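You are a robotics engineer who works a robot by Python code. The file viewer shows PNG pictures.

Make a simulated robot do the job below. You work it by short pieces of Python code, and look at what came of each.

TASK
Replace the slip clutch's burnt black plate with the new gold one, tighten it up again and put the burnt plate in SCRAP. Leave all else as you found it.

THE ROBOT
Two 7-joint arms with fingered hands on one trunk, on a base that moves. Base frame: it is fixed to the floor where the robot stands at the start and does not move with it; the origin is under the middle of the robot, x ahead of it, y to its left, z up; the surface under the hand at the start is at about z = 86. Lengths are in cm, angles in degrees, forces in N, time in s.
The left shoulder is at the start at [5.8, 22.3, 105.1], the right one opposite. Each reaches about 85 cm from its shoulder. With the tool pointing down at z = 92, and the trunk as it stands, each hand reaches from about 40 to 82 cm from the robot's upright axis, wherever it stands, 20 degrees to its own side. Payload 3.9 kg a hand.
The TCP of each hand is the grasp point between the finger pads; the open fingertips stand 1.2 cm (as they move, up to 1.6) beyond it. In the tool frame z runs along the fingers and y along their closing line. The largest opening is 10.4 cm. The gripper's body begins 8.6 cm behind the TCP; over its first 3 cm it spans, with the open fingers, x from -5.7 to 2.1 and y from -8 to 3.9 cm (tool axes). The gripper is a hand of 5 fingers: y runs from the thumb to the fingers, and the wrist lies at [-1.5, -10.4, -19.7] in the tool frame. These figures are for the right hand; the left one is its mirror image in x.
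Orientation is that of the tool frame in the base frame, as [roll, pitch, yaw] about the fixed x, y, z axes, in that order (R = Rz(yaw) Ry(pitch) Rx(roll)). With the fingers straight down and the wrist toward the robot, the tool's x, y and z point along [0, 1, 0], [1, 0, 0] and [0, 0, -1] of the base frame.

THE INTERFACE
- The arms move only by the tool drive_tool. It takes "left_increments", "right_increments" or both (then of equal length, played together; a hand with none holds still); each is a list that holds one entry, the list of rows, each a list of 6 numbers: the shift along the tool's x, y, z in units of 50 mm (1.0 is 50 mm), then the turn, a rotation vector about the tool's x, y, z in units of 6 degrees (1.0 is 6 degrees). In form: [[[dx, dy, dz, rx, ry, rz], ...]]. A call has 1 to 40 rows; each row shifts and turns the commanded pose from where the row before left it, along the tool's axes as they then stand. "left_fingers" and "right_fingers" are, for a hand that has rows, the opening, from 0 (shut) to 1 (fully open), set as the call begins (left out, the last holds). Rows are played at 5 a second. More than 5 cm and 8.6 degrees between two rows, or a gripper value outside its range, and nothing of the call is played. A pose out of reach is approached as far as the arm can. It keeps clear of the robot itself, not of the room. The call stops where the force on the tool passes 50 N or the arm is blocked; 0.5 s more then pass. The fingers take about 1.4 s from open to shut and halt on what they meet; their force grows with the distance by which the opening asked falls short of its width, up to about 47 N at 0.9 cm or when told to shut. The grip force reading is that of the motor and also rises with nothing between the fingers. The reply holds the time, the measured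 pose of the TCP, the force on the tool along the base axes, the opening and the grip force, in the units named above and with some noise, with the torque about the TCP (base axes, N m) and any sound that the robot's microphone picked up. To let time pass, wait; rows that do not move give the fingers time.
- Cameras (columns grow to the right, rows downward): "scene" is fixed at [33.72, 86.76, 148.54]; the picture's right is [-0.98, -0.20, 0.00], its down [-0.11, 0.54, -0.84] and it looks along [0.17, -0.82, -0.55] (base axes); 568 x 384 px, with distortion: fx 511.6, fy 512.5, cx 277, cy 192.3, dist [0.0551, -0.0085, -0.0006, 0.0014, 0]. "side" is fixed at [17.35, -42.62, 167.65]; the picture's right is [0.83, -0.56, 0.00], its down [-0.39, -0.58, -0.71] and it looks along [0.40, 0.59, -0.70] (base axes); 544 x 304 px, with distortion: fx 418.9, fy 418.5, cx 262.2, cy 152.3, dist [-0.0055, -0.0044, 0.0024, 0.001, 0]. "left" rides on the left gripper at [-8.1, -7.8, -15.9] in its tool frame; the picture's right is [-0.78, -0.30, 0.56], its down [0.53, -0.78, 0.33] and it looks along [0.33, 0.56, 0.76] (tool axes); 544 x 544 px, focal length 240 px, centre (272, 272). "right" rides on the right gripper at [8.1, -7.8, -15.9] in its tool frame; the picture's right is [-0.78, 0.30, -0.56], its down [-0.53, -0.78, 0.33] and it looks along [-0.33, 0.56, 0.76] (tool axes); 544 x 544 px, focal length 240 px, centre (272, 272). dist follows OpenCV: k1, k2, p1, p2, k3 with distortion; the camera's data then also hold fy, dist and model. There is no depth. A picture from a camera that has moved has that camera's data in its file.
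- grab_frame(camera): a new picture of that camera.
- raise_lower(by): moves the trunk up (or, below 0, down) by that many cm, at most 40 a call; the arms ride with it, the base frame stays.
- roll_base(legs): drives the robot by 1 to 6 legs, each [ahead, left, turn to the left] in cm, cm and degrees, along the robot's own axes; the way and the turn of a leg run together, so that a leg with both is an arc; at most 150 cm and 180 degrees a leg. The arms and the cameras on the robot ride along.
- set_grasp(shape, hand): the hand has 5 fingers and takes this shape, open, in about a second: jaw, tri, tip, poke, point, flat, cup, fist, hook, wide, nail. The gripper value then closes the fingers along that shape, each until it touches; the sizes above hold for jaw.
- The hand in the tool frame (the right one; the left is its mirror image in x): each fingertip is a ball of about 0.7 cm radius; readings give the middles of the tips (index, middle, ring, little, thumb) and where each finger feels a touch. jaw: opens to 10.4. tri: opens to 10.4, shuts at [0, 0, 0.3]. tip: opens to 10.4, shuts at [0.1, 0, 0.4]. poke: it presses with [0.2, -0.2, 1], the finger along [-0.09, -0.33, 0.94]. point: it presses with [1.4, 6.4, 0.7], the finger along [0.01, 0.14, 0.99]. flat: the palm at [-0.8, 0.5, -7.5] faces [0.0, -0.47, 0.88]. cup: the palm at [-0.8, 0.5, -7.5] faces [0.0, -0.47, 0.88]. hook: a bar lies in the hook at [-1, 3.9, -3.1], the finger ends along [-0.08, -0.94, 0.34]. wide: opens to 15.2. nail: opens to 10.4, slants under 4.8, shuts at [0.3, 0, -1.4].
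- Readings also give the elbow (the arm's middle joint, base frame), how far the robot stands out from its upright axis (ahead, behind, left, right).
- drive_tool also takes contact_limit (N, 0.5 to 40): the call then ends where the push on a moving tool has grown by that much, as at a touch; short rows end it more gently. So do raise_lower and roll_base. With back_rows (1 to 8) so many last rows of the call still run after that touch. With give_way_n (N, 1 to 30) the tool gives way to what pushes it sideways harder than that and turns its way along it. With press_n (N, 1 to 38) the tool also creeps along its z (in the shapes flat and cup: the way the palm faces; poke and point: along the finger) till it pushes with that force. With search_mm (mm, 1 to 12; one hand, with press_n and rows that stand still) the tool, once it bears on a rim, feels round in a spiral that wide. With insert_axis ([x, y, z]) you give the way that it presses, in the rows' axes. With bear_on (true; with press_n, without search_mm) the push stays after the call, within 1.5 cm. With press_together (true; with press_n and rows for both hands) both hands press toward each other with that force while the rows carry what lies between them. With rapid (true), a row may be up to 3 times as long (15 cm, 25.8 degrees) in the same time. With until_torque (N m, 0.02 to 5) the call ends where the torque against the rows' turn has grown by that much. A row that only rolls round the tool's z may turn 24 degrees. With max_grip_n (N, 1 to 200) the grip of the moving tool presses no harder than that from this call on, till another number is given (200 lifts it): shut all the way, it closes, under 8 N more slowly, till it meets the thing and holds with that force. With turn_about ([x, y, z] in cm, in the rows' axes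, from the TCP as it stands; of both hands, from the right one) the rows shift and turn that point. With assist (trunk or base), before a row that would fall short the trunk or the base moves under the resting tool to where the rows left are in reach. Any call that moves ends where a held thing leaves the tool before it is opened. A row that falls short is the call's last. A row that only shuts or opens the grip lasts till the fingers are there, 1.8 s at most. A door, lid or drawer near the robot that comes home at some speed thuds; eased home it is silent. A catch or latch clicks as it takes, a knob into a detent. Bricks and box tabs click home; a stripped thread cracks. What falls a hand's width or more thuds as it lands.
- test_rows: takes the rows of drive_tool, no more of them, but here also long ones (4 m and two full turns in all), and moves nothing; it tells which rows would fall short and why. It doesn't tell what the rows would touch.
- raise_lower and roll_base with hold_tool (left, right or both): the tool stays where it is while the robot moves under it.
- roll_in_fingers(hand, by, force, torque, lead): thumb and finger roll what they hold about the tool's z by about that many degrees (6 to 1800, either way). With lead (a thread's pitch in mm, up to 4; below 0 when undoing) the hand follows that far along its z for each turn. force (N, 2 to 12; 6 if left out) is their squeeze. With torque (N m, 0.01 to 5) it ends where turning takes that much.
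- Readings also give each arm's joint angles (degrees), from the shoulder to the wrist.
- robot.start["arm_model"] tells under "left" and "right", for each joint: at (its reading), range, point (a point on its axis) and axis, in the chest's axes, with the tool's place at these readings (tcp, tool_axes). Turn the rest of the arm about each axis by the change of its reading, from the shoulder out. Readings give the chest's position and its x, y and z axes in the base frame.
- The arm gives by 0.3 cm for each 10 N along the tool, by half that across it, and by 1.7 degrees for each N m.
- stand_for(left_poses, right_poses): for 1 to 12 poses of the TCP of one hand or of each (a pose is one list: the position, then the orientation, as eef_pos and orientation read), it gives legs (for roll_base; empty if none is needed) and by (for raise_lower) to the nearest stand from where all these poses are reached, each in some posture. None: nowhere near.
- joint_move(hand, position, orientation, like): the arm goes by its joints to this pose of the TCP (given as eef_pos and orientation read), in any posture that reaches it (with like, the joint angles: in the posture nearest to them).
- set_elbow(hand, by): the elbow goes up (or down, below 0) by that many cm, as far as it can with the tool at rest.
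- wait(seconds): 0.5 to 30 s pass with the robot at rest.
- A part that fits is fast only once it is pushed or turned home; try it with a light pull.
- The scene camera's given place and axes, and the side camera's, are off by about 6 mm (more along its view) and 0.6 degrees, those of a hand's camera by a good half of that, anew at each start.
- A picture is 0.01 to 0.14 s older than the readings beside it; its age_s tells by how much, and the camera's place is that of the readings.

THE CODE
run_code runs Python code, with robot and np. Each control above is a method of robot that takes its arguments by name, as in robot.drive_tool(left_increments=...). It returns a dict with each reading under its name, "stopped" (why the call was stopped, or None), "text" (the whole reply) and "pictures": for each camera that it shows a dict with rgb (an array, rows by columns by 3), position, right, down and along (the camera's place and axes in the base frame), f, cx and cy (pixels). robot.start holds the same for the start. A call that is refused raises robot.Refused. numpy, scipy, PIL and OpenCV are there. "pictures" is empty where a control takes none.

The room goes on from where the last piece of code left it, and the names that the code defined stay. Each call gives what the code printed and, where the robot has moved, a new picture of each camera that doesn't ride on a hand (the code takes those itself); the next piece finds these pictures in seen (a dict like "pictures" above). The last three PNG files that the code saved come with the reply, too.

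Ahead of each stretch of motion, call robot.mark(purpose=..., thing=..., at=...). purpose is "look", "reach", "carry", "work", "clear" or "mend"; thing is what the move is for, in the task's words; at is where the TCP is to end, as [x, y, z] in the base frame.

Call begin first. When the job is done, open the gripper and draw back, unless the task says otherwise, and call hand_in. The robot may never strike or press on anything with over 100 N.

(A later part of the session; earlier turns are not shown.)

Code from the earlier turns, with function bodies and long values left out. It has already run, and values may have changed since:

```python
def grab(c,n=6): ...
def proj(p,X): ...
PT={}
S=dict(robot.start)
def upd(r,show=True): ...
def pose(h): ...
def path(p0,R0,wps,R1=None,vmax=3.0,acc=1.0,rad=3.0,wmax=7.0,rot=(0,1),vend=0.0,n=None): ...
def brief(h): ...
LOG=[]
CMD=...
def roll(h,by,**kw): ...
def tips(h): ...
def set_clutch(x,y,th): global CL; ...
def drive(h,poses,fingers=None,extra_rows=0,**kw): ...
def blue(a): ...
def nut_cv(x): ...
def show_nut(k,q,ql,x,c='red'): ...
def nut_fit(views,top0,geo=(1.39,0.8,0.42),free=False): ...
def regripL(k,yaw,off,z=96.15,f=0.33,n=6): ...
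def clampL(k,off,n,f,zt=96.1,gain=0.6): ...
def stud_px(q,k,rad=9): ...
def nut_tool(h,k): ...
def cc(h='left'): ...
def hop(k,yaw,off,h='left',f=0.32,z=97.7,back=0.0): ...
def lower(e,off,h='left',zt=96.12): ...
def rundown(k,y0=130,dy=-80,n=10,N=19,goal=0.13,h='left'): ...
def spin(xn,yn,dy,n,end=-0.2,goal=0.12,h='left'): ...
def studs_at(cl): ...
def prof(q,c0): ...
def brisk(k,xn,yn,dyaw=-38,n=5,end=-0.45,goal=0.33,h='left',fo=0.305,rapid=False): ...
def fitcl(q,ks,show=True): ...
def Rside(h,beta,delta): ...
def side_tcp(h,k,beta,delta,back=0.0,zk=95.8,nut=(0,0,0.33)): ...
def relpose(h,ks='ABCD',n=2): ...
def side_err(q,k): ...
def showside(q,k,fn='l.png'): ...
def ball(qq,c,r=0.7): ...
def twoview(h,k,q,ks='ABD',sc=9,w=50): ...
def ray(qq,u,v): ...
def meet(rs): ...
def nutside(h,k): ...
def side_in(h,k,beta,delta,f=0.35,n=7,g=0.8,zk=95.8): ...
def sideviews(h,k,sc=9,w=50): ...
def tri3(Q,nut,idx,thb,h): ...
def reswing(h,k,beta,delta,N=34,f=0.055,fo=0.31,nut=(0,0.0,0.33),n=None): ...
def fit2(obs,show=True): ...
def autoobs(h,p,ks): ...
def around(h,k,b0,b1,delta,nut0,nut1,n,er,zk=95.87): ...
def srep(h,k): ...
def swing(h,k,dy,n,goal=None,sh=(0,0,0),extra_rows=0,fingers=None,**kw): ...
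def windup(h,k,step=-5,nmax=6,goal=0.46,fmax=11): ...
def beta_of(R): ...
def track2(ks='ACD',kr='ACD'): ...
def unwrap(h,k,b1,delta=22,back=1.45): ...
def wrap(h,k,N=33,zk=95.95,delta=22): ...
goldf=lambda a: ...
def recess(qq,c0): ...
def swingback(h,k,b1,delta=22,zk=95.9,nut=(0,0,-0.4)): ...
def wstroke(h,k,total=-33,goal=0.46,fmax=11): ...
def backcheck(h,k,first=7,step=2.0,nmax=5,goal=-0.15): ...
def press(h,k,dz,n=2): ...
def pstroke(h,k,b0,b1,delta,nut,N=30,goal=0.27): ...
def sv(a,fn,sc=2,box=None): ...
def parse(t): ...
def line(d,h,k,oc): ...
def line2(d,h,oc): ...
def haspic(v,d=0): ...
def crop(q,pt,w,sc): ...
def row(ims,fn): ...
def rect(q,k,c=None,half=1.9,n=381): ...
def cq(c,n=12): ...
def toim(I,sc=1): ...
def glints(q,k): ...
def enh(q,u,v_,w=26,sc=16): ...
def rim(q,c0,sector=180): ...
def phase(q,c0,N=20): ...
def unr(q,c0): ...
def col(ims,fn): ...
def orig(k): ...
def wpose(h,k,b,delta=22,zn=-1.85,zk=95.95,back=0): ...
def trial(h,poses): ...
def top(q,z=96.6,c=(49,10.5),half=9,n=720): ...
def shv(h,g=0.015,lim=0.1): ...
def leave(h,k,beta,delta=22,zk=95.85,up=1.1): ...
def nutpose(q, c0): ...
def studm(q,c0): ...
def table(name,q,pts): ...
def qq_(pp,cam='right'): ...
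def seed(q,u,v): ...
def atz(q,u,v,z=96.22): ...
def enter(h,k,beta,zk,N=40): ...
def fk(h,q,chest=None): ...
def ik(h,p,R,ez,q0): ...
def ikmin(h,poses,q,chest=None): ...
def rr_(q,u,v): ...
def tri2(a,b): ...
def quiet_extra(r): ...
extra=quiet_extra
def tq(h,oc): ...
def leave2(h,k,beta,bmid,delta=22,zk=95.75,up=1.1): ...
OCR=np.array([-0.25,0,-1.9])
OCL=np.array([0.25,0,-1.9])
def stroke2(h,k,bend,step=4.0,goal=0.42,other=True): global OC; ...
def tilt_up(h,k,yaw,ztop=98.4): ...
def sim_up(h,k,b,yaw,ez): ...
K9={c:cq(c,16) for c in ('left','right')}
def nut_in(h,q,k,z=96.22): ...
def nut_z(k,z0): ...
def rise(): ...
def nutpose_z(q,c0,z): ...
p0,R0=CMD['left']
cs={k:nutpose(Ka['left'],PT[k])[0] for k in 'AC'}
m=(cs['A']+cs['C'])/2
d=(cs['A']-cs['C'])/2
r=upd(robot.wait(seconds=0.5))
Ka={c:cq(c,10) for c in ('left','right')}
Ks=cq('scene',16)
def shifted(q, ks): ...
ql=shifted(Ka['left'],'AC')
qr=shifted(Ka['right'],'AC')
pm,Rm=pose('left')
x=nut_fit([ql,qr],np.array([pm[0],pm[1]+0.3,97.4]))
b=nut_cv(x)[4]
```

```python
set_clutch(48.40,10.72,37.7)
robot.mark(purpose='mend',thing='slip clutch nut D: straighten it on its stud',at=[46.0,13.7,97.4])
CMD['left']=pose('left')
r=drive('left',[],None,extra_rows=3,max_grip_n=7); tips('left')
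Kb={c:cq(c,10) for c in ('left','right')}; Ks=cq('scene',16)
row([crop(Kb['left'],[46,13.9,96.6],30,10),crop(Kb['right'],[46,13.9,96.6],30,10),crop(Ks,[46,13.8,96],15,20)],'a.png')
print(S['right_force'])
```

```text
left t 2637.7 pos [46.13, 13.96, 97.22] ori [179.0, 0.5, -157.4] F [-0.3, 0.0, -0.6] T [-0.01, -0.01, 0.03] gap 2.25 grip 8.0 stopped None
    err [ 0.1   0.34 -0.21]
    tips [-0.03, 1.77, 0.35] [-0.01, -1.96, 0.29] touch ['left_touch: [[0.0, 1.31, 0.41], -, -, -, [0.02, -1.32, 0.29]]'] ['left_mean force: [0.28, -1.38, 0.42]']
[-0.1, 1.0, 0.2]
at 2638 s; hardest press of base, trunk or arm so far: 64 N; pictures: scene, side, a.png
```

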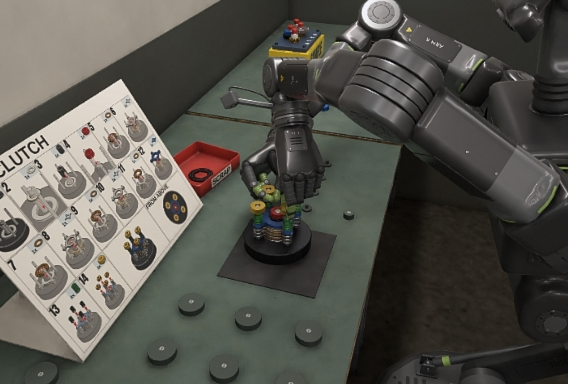

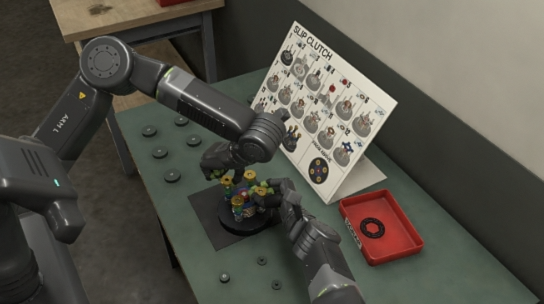

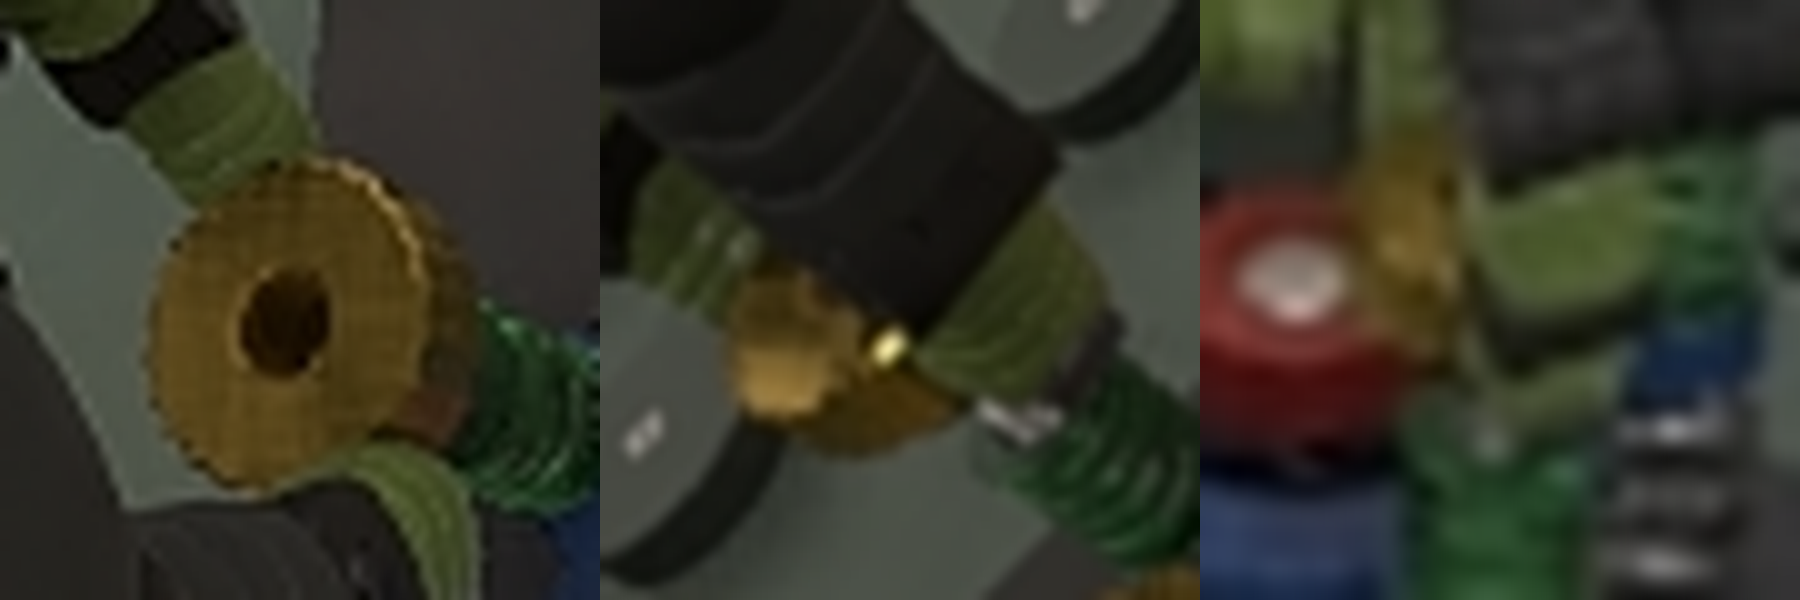

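```python
robot.mark(purpose='carry',thing='slip clutch nut D onto its stud',at=[46.1,13.95,96.75])
CMD['left']=pose('left'); p0,R0=CMD['left']
r=drive('left',[(p0+[0,0,-0.1*i],R0) for i in range(1,9)],contact_limit=3); tips('left')
Kb={c:cq(c,10) for c in ('left','right')}; Ks=cq('scene',16)
ql=shifted(Kb['left'],'AC'); qr=shifted(Kb['right'],'AC'); pm,Rm=pose('left')
for z in (96.6,96.75,96.9): print(z,[np.round(x,2) for x in nutpose_z(ql,pm,z)])
x=nut_fit([ql,qr],np.array([pm[0],pm[1],96.75])); print('top',np.round(x[:3],2),'tilt',np.round(np.degrees(x[3:]),1),'stud',np.round(PT['D'],2))
row([crop(Kb['left'],[46,13.9,96.6],30,10),crop(Kb['right'],[46,13.9,96.6],30,10),crop(Ks,[46,13.8,96],15,20)],'a.png')
```

```text
left t 2639.9 pos [46.18, 13.85, 96.83] ori [179.1, 0.5, -157.4] F [-0.2, 1.0, 0.8] T [-0.01, 0.0, -0.02] gap 2.3 grip 6.8 stopped stopped in row 8 (left hand): the force on the tool changed by as much as was asked; the commanded pose now lies on the row's line, as far along as the tool got
    ["stopped in row 8 (left hand): the force on the tool changed by as much as was asked; the commanded pose now lies on the row's line, as far along as the tool got"]
    tips [-0.07, 1.83, 0.39] [0.01, -1.93, 0.26] touch ['left_touch: [[0.01, 1.27, 0.35], -, -, -, [-0.01, -1.35, 0.33]]'] []
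96.6 [array([45.99, 13.83]), np.float64(1.4)]
96.75 [array([46.08, 13.79]), np.float64(1.39)]
96.9 [array([46.18, 13.75]), np.float64(1.38)]
top [45.95 13.86 96.67] tilt [ 3.3 -6.5] stud [45.95 13.88 96.1 ]
at 2640 s; hardest press of base, trunk or arm so far: 64 N; pictures: scene, side, a.png
```

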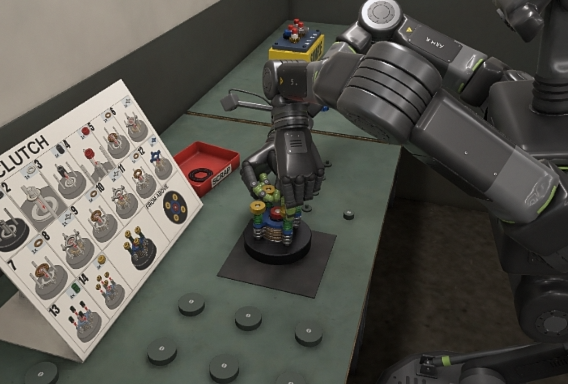

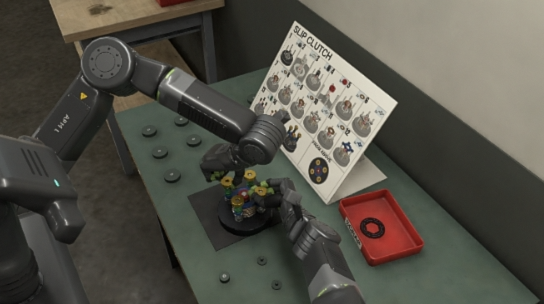

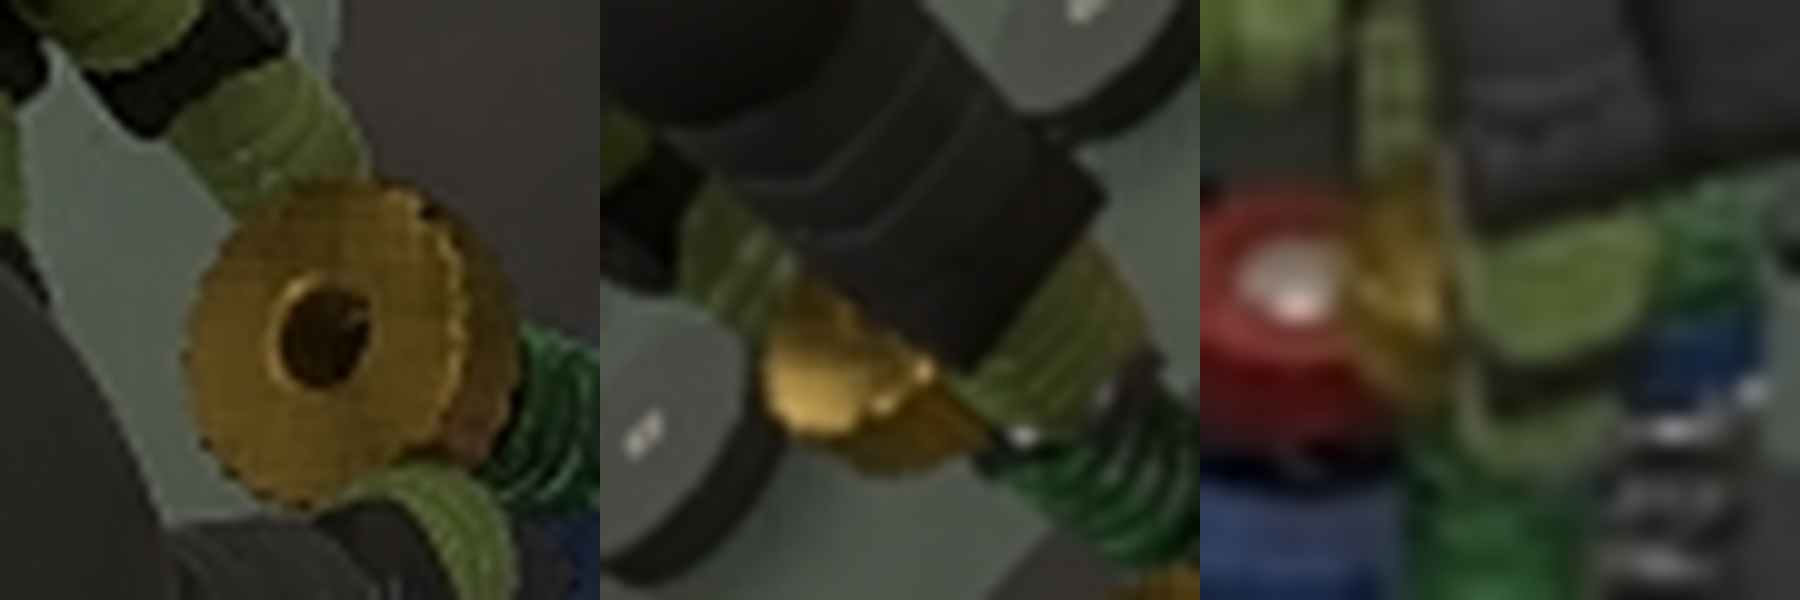

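```python
robot.mark(purpose='work',thing='slip clutch nut D: start it on its thread',at=[46.05,13.9,96.7])
r=upd(robot.drive_tool(left_increments=[[[0]*6]*3+[[0,0,0,0,0,1.5]]*10+[[0]*6]],press_n=4)); LOG.append(r['text']); brief('left'); extra(r); tips('left')
CMD['left']=pose('left')
Kb={c:cq(c,8) for c in ('left','right')}
ql=shifted(Kb['left'],'AC'); qr=shifted(Kb['right'],'AC'); pm,Rm=pose('left')
x=nut_fit([ql,qr],np.array([pm[0],pm[1],96.7])); print('top',np.round(x[:3],2),'tilt',np.round(np.degrees(x[3:]),1),'stud',np.round(PT['D'],2))
guess=0.5; print('rise %.2f'%rise()[0])
row([crop(Kb['left'],[46,13.9,96.6],40,10),crop(Kb['right'],[46,13.9,96.6],40,10)],'a.png')
```

```text
left t 2642.9 pos [46.13, 13.91, 96.67] ori [179.7, -0.9, 112.8] F [0.9, 0.2, 3.4] T [-0.04, -0.05, 0.01] gap 2.46 grip 7.1 stopped None
    tips [0.02, 1.79, 0.39] [0.01, -1.93, 0.26] touch ['left_touch: [[0.0, 1.27, 0.4], -, -, -, [0.0, -1.37, 0.33]]'] []
top [45.96 13.79 96.81] tilt [ 1.6 -1.5] stud [45.95 13.88 96.1 ]
rise 0.56
at 2643 s; hardest press of base, trunk or arm so far: 64 N; pictures: scene, side, a.png
```

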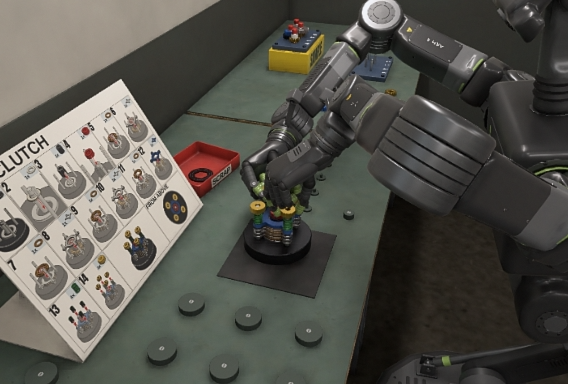

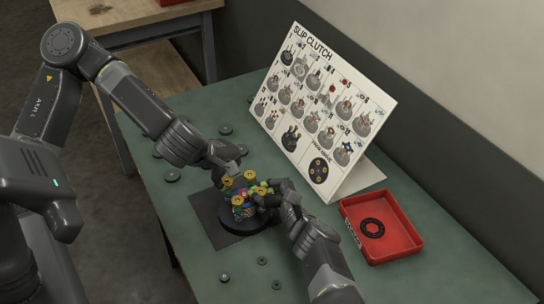

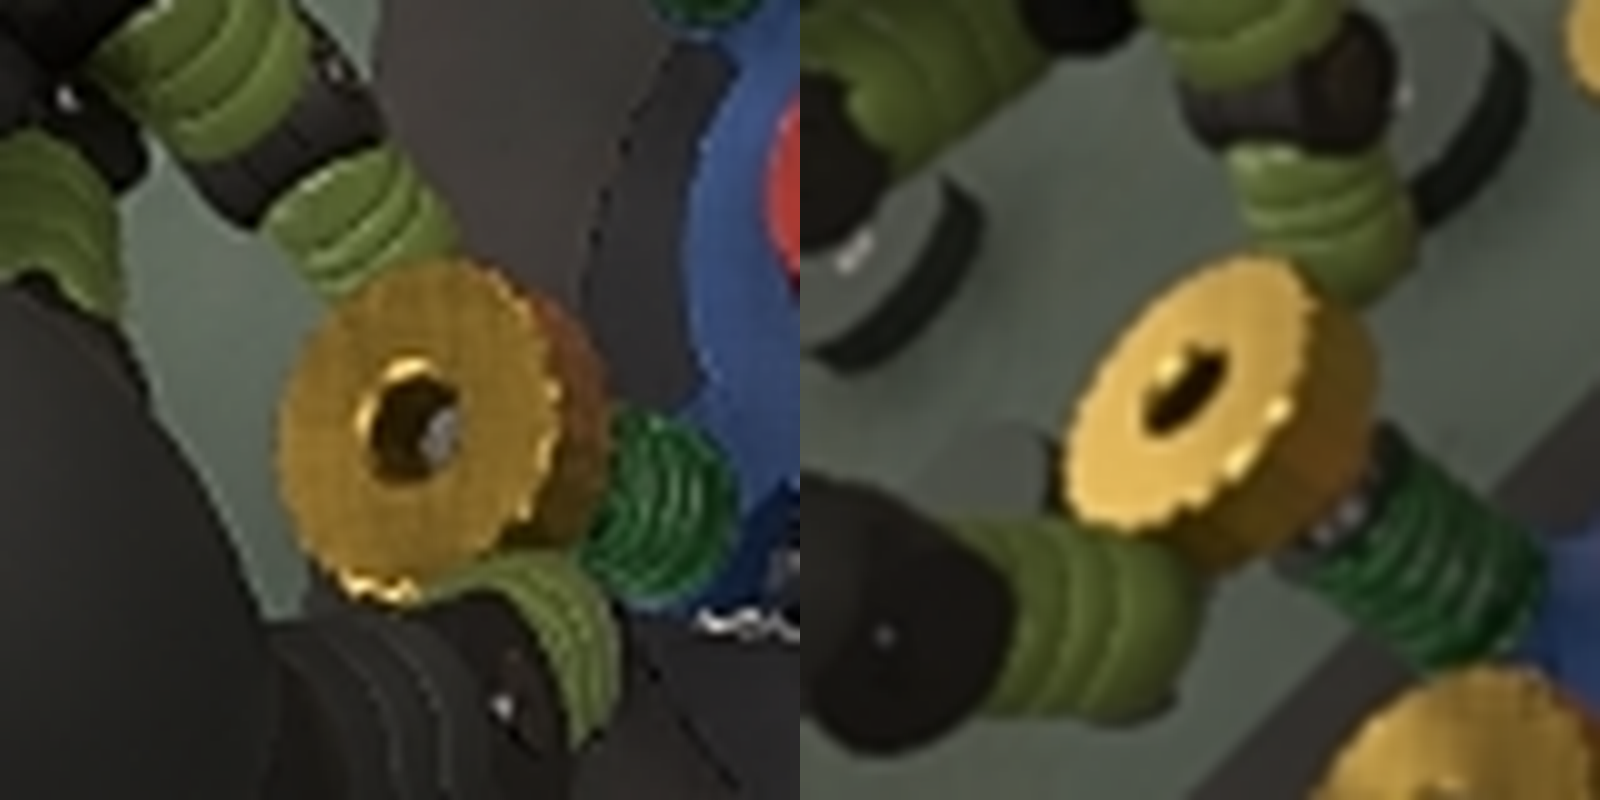

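```python
robot.mark(purpose='work',thing='slip clutch nut D: run it down',at=[46.05,13.9,96.3])
r=roll('left',400,force=6); guess=0.35; z,q=rise(); print('rise %.2f'%z,r['stopped'])
if z<0.45 and not r['stopped']:
    p0,R0=CMD['left']; drive('left',[(p0+[-0.04,0,-0.27],R0)])
    r=roll('left',400,force=6); guess=0.15; z,q=rise(); print('rise %.2f'%z,r['stopped'])
ql=cq('left',4); print(np.round(nut_in('left',ql,'D',96.22+z),2))
row([crop(ql,PT['D'],45,9),crop(q,PT['D'],45,9)],'b.png')
```

```text
left t 2667.3 pos [46.16, 13.94, 96.46] ori [179.7, -0.9, 112.7] F [0.0, 0.1, -0.2] T [-0.01, 0.01, -0.02] gap 3.16 grip 0.1 stopped None
    ['fingers rolled: 398.0', 'strokes: 12']
    tips [-0.15, 2.15, 0.44] [0.1, -2.36, 0.28]
rise 0.35 None
left t 2667.9 pos [46.04, 13.93, 96.32] ori [179.6, -0.9, 112.7] F [-0.2, 0.0, -1.3] T [0.03, 0.03, 0.02] gap 3.25 grip 0.1 stopped None
    err [-0.05  0.02  0.13]
left t 2694.5 pos [46.03, 13.93, 96.29] ori [179.6, -0.9, 112.7] F [-0.4, 0.0, 0.3] T [0.02, 0.02, 0.02] gap 3.37 grip 0.0 stopped None
    ['fingers rolled: 400.0', 'strokes: 12']
    tips [-0.1, 2.35, 0.4] [0.23, -2.4, 0.26]
rise 0.17 None
[-0.06 -0.15 -0.1 ]
at 2694 s; hardest press of base, trunk or arm so far: 64 N; pictures: scene, side, b.png
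```

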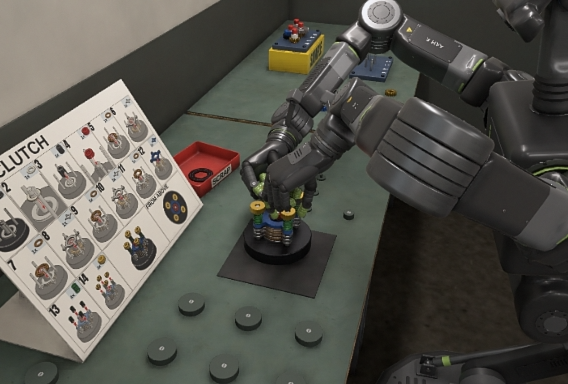

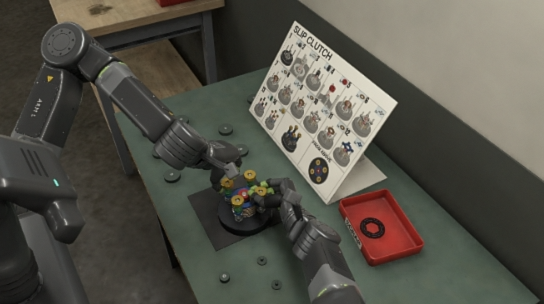

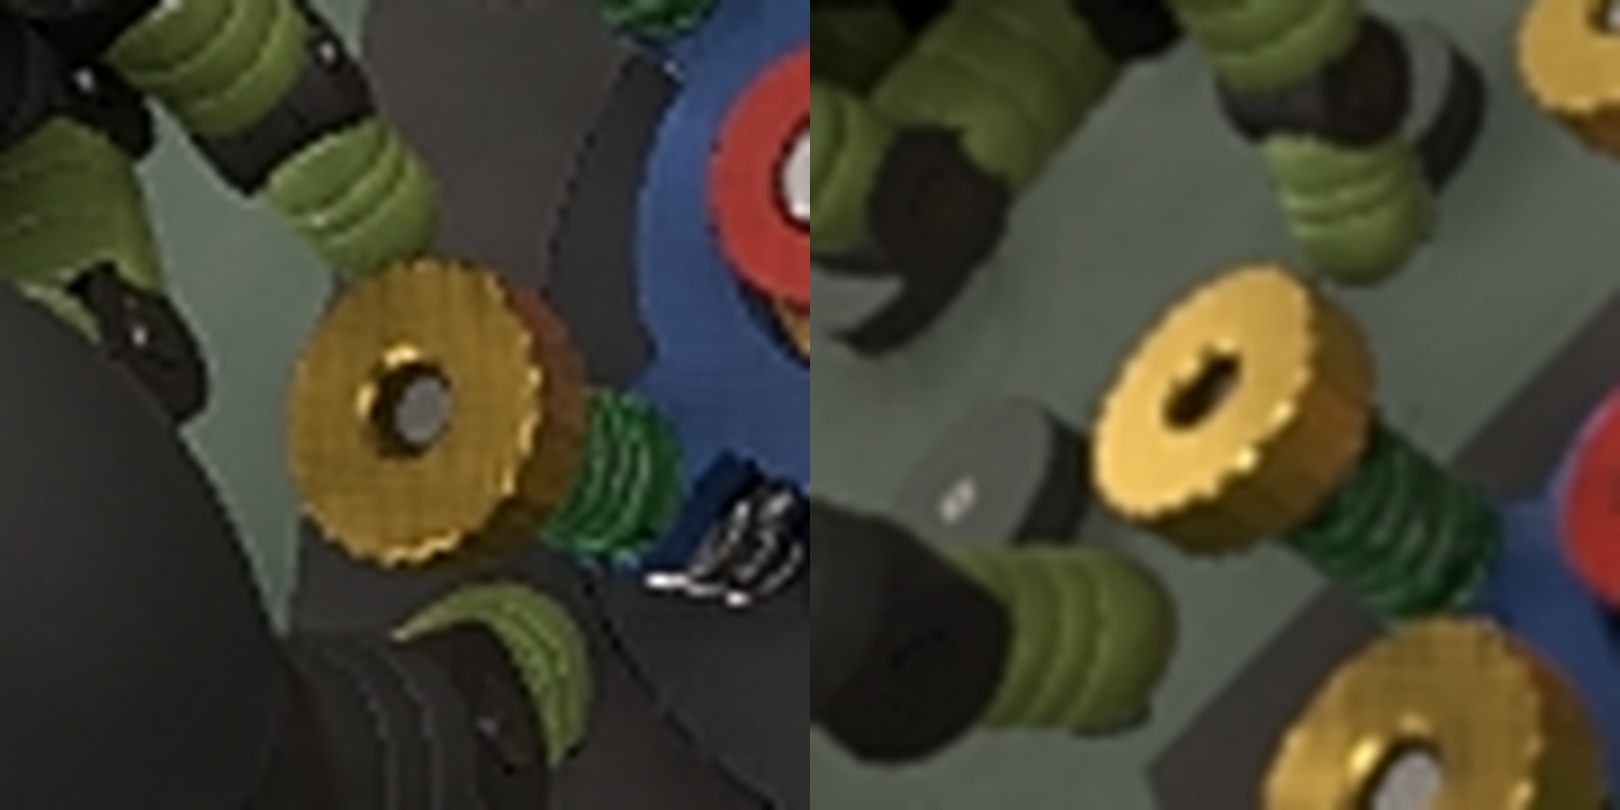

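```python
c_ref=nutpose(K9['right'],PT['D'])[0]; cC_ref=nutpose(K9['right'],PT['C'])[0]; cA_ref=nutpose(K9['right'],PT['A'])[0]
def rise2(g=0.0):
    q=cq('right',12); q.update({k:K9['right'][k] for k in ('position','right','down','along')})
    v=c_ref-q['position'][:2]; L=np.linalg.norm(v); v/=L; H=q['position'][2]-96.22
    c=nutpose(q,np.r_[c_ref+v*g*L/H,0])[0]; dC=nutpose(q,PT['C'])[0]-cC_ref; dA=nutpose(q,PT['A'])[0]-cA_ref
    print('   shifts D',np.round(c-c_ref,3),'C',np.round(dC,3),'A',np.round(dA,3))
    s=((c-c_ref)-0.5*(dC+dA))@v; return s*H/(L+s),q
p0,R0=CMD['left']; drive('left',[(p0+[0,0,-0.1],R0)])
r=roll('left',400,force=7); z,q=rise2(); print('rise %.3f'%z,r['stopped'])
table('right',q,{k:PT[k] for k in 'ACD'}); ql=cq('left',10); table('left',ql,{k:PT[k] for k in 'AD'})
row([crop(ql,PT['D'],45,9),crop(q,PT['D'],45,9)],'b.png')
```

```text
left t 2695.1 pos [46.15, 14.01, 96.19] ori [179.6, -0.9, 112.7] F [-0.9, -0.5, 0.4] T [-0.05, 0.0, 0.01] gap 3.43 grip 0.1 stopped None
    err [0.06 0.1  0.13]
left t 2721.8 pos [46.17, 14.05, 96.15] ori [179.6, -0.9, 112.7] F [0.2, -0.3, -0.3] T [-0.02, 0.04, -0.02] gap 3.23 grip 0.1 stopped None
    ['fingers rolled: 395.0', 'strokes: 12']
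    tips [-0.22, 2.31, 0.35] [0.15, -2.37, 0.24]
   shifts D [0.004 0.055] C [ 0.01  -0.002] A [0.067 0.031]
rise 0.029 None
right A c [51.63 13.29] r 1.41 k 1.49 cen -0.200 far 0.060 near -0.460 lat 0.01 area 0.262  d(far) 0.168  d(len) 0.174
right C c [45.32  8.42] r 1.40 k 1.11 cen -0.118 far 0.160 near -0.402 lat 0.02 area 0.288  d(far) 0.135  d(len) 0.196
right D c [45.98 14.1 ] r 1.39 k 1.56 cen -0.218 far 0.050 near -0.480 lat -0.02 area 0.261  d(far) 0.167  d(len) 0.161
left A c [51.44 12.89] r 1.35 k 0.90 cen -0.090 far 0.173 near -0.345 lat 0.01 area 0.255  d(far) 0.153  d(len) 0.292
left D c [45.87 13.6 ] r 1.38 k 0.74 cen -0.053 far 0.222 near -0.333 lat -0.03 area 0.269  d(far) 0.120  d(len) 0.305
at 2722 s; hardest press of base, trunk or arm so far: 64 N; pictures: scene, side, b.png
```

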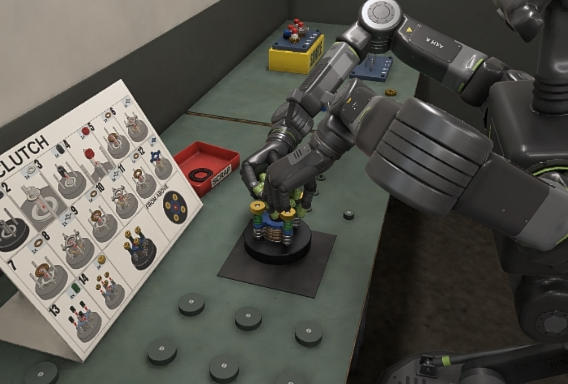

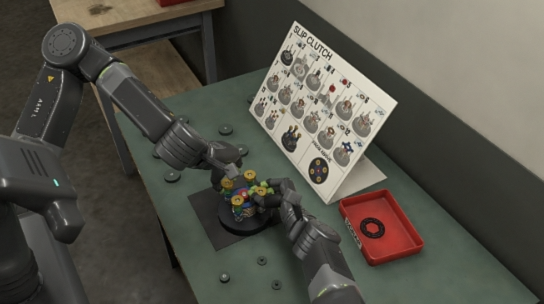

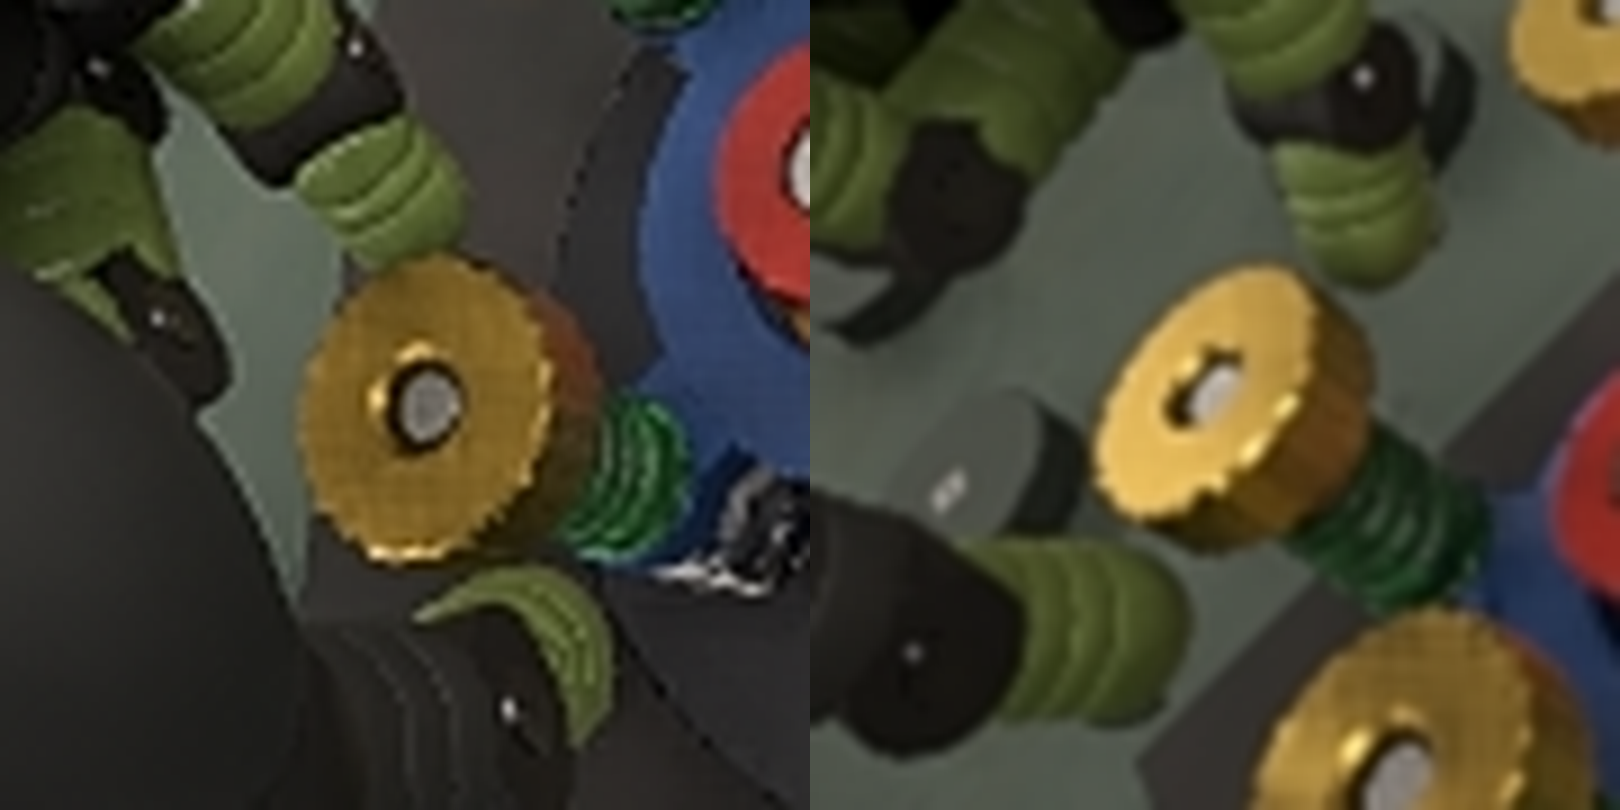

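```python
qa=cq('right',12); la=cq('left',12)
r=roll('left',130,force=8); z,q=rise2(); print('rise %.3f'%z,r['stopped'])
table('right',q,{k:PT[k] for k in 'AD'}); ql=cq('left',12); table('left',ql,{k:PT[k] for k in 'AD'})
u,v_=proj(qa,PT['D'])[0]; u=int(u); v_=int(v_); u2,v2=proj(la,PT['D'])[0]; u2=int(u2); v2=int(v2)
row([enh(qa,u,v_,18,12),enh(q,u,v_,18,12),enh(la,u2,v2,18,12),enh(ql,u2,v2,18,12)],'b.png')
```

```text
left t 2734.8 pos [46.17, 14.05, 96.15] ori [179.6, -0.9, 112.7] F [0.1, -0.3, -1.1] T [-0.01, 0.01, 0.0] gap 3.54 grip 0.0 stopped it turns too hard, or the strokes slip, at about 0.15 N m
    ['fingers rolled: 119.0', 'strokes: 5', 'stopped: it turns too hard, or the strokes slip, at about 0.15 N m']
    tips [-0.24, 2.28, 0.36] [0.24, -2.42, 0.32]
   shifts D [0.01 0.05] C [ 0.047 -0.004] A [0.069 0.03 ]
rise 0.028 it turns too hard, or the strokes slip, at about 0.15 N m
right A c [51.63 13.29] r 1.41 k 1.49 cen -0.200 far 0.058 near -0.458 lat 0.02 area 0.260  d(far) 0.169  d(len) 0.177
right D c [45.99 14.09] r 1.39 k 1.56 cen -0.214 far 0.055 near -0.478 lat -0.02 area 0.266  d(far) 0.164  d(len) 0.158
left A c [51.45 12.9 ] r 1.35 k 0.90 cen -0.101 far 0.170 near -0.362 lat 0.00 area 0.262  d(far) 0.156  d(len) 0.277
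left D c [45.9  13.58] r 1.38 k 0.74 cen -0.036 far 0.237 near -0.303 lat 0.01 area 0.265  d(far) 0.099  d(len) 0.325
at 2735 s; hardest press of base, trunk or arm so far: 64 N; pictures: scene, side, b.png
```

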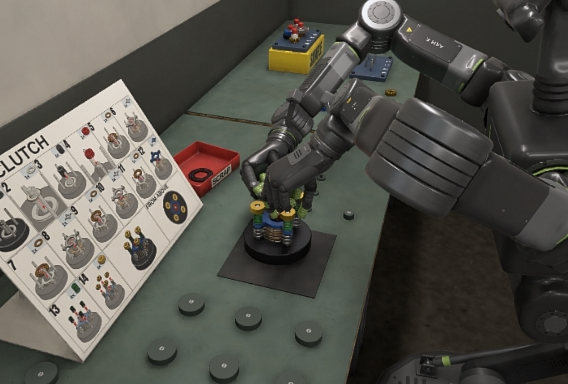

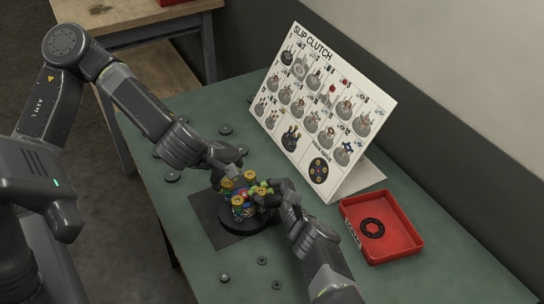

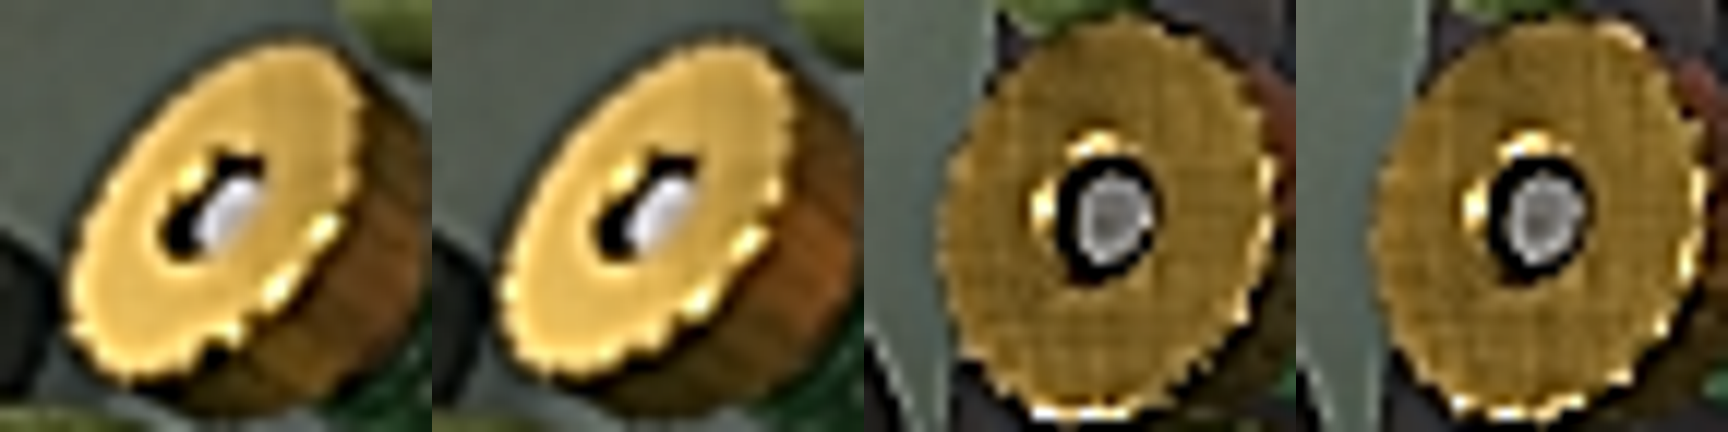

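```python
def tilt_down(h,k,beta,zk):
    p0,R0=CMD[h]; t,R1=side_tcp(h,k,beta,22,zk=zk,nut=(0,0,1.9)); t=t+[0,0,0.25]; z=R1[:,2]
    top=np.array([p0[0],p0[1],98.6])
    return path(p0,R0,[top,top+[0,0,0.4]-z*[1.2,1.2,0],t-z*0.6+[0,0,0.8],t],R1,vmax=1.1,acc=0.6,rad=1.2,wmax=7.5,rot=(0.3,0.93))
CMD['left']=(CMD['left'][0],CMD['left'][1])
ps=tilt_down('left','D',-74,95.75); tx=trial('left',ps); print(len(ps),tx[:120])
ql_=np.array(S['left_joint angles']); pf,Rf,_=fk('left',ql_); offl=pf-pose('left')[0]
print([(o[1]) for o in ikmin('left',[(p+offl,R) for p,R in ps],ql_.copy())],ikmin('left',[(p+offl,R) for p,R in ps],ql_.copy())[-1][0])
```

```text
17 every row is in reach
left fingertips at the last pose, as now bent (base frame): [[47.8, 15.8, 96.9], [43.8, 20.5, 97.9
[np.float64(123.7), np.float64(123.8), np.float64(124.0), np.float64(124.1), np.float64(124.3), np.float64(123.2), np.float64(121.8), np.float64(119.9), np.float64(117.8), np.float64(115.4), np.float64(113.1), np.float64(110.9), np.float64(109.1), np.float64(107.7), np.float64(106.8), np.float64(106.8), np.float64(106.8)] [ 114.   82. -113.  139.   23.  -23.  143.]
at 2735 s; hardest press of base, trunk or arm so far: 64 N; pictures: scene, side
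```

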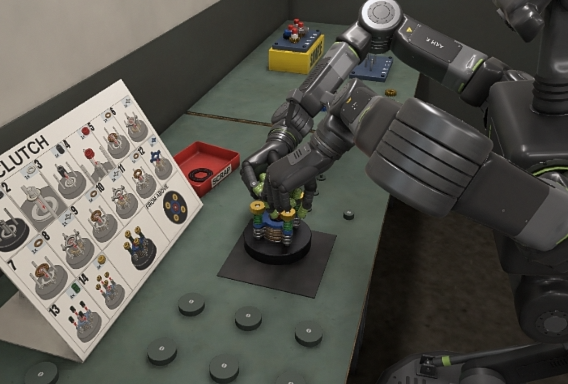

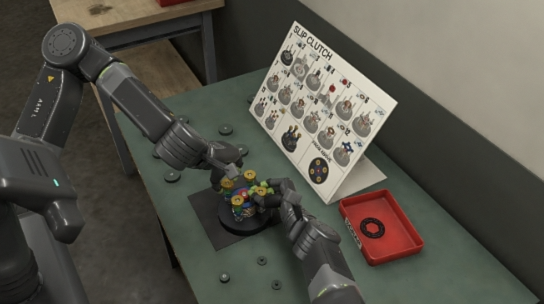

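```python
import inspect
robot.mark(purpose='reach', thing='clutch nut', at=[float(v) for v in np.round(ps[-1][0],1)])
r=drive('left',ps,0.3)
track2('ACD','ACD')
print(np.round(nutside('left','D'),2))
q=grab('left',2)
from PIL import Image
Image.fromarray(q['rgb'].astype(np.uint8)).save('/tmp/l.png')
```

```text
left t 2738.5 pos [45.5, 15.61, 96.9] ori [179.9, 68.2, 105.7] F [-0.1, 0.8, 0.9] T [-0.01, -0.02, 0.01] gap 3.3 grip 0.0 stopped None
    err [0.03 0.03 0.19]
clutch [48.46 10.68 37.62] cam [-0.09 -0.03 -0.02  0.02 -0.05  0.    0.04  0.04 -0.07 -0.01  0.01 -0.01] cost 2.1
    moved [ 0.65 -2.78 -1.58]
[0.34 0.02 2.12]
at 2739 s; hardest press of base, trunk or arm so far: 64 N; pictures: scene, side, l.png
```

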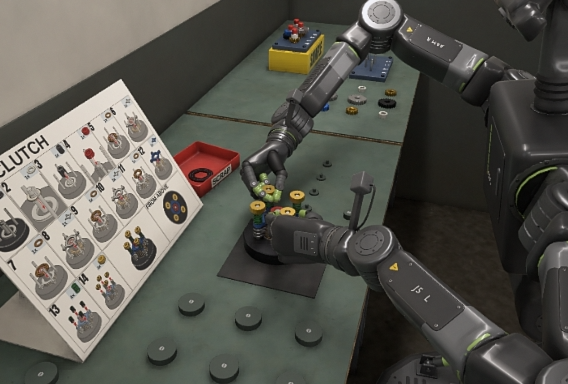

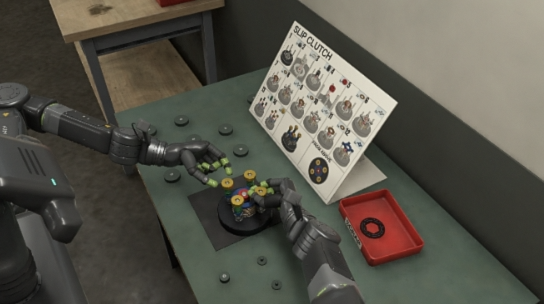

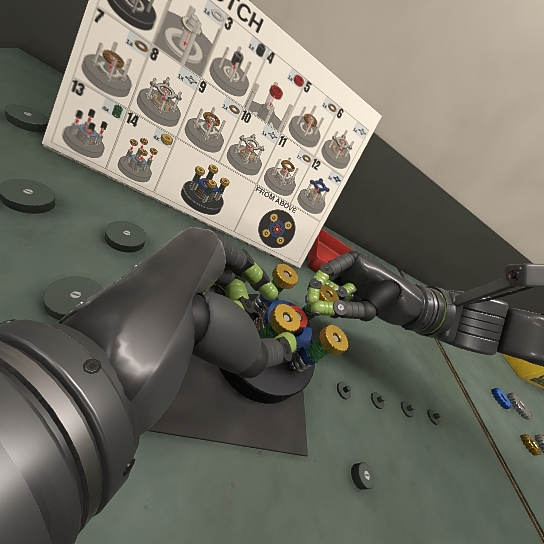

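```python
enter('left','D',-74,95.75)
OC=OCL
print(wrap('left','D',N=40,zk=95.72))
print(tq('left',OCL),tq('right',OCR))
```

```text
nut [0.34 0.02 2.12] er [0.03 0.03 0.19]
left t 2740.2 pos [46.19, 13.64, 95.68] ori [179.9, 68.2, 105.8] F [-0.2, 1.1, 0.0] T [-0.02, 0.0, 0.03] gap 3.3 grip 0.0 stopped None
    err [0.07 0.25 0.05]
    nut before [-0.02 -0.11 -0.27]
left t 2741.5 pos [46.42, 12.45, 95.21] ori [179.8, 68.2, 105.7] F [0.9, 2.2, 0.3] T [-0.03, 0.02, -0.05] gap 1.89 grip 10.4 stopped None
    err [-0.01  0.34 -0.03]
left t 2742.3 pos [46.67, 12.11, 95.14] ori [179.3, 68.0, 105.1] F [2.8, -1.1, -0.5] T [0.09, -0.05, -0.2] gap 1.52 grip 39.9 stopped None
    err [ 0.2   0.13 -0.05]
  >> beta -74.1 Tnut -0.16 Ftool [-0.2  2.4  1.9] g 39.9 tips [-0.25, 0.41, -0.06] [-0.21, -0.77, -0.01] touch [[-0.3, 0.96, -0.93], [0.64, 0.26, -3.28], -, -, [-0.22, -1.15, -1.38]] nut [ 0.08 -0.15 -1.96]
(np.float64(-0.1555806823584085), array([-0.20749051,  2.39400747,  1.87767833]))
-0.1555806823584085 0.03455663616519276
at 2742 s; hardest press of base, trunk or arm so far: 64 N; pictures: scene, side
```

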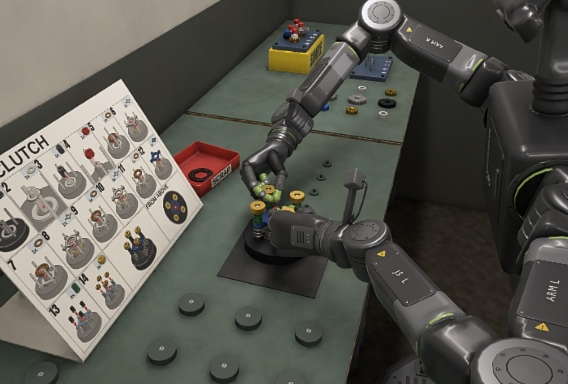

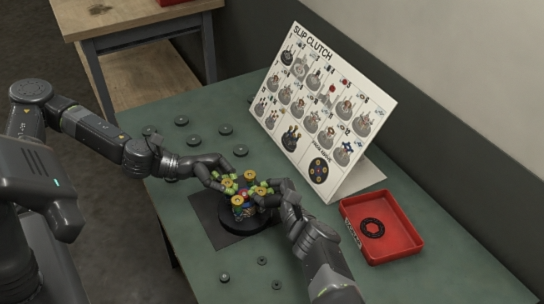

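```python
robot.mark(purpose='work', thing='clutch nut', at=[float(v) for v in np.round(pose('left')[0],1)])
T=stroke2('left','D',-102,5)
print(T)
```

```text
D b -77.2 T 0.06 F [-0.1  4.1  2.2] g 40 elbow 107 J5 13 | other T 0.03  
  D b -82.2 T 0.12 F [-1.1  0.5  2.4] g 40 elbow 107 J5 19 | other T 0.02  
  D b -87.0 T 0.17 F [ 0.7 -1.2  0.9] g 40 elbow 108 J5 26 | other T 0.02  
  D b -89.8 T 0.13 F [ 0.7 -1.3  1.2] g 40 elbow 109 J5 28 | other T 0.06  
  D b -94.6 T 0.14 F [ 0.1 -0.6  1.7] g 41 elbow 111 J5 30 | other T 0.03  
  D b -100.0 T 0.07 F [ 0.2 -1.6 -0.7] g 28 elbow 113 J5 28 | other T -0.01  
  D b -101.7 T 0.14 F [-0.2 -1.3 -0.8] g 28 elbow 114 J5 28 | other T 0.02  
0.13660162301511927
at 2747 s; hardest press of base, trunk or arm so far: 64 N; pictures: scene, side
```

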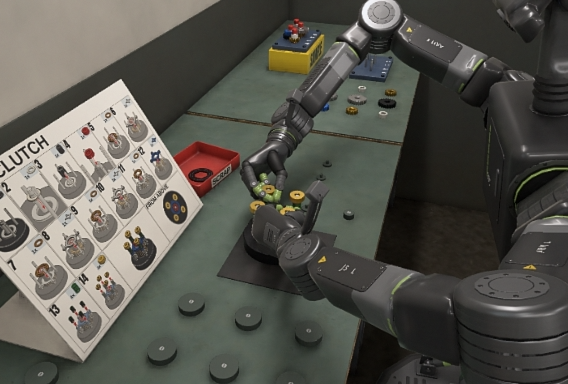

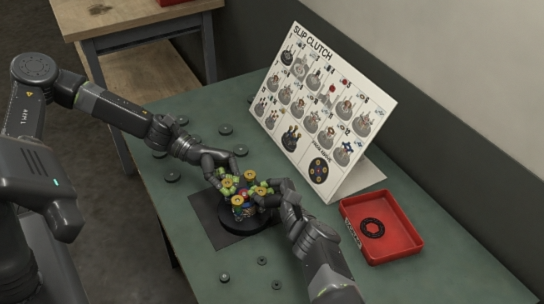

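```python
print(srep('left','D'))
print(S['left_finger_gap'],S['left_joint angles'])
ql=grab('left',2); qr=grab('right',2); qs=grab('side',2); qc=grab('scene',2)
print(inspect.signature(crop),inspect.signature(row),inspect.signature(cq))
D3=np.array([PT['D'][0],PT['D'][1],96.2])
row([crop(ql,D3,60,4),crop(qr,D3,60,4),crop(qs,D3,40,6)],'/tmp/a.png')
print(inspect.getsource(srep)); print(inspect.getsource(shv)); print(OCL,OCR)
```

```text
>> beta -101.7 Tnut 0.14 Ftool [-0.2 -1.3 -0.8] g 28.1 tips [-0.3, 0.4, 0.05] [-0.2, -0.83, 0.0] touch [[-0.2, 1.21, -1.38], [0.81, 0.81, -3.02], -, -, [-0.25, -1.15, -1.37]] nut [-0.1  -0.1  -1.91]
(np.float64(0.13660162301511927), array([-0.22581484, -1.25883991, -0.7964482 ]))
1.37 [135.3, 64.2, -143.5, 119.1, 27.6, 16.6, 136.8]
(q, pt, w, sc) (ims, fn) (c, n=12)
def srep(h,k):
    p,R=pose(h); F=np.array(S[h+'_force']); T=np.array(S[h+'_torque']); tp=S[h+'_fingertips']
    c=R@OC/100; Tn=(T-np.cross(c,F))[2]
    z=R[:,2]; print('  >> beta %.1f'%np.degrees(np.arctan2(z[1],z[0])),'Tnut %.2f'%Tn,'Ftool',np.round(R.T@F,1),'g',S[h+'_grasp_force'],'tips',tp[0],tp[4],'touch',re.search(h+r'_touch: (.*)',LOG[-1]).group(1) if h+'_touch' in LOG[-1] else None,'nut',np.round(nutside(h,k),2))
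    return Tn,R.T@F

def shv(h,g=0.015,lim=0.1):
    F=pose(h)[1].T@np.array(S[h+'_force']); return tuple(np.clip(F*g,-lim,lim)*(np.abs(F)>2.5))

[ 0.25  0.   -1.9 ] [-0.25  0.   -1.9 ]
at 2747 s; hardest press of base, trunk or arm so far: 64 N; pictures: a.png
```

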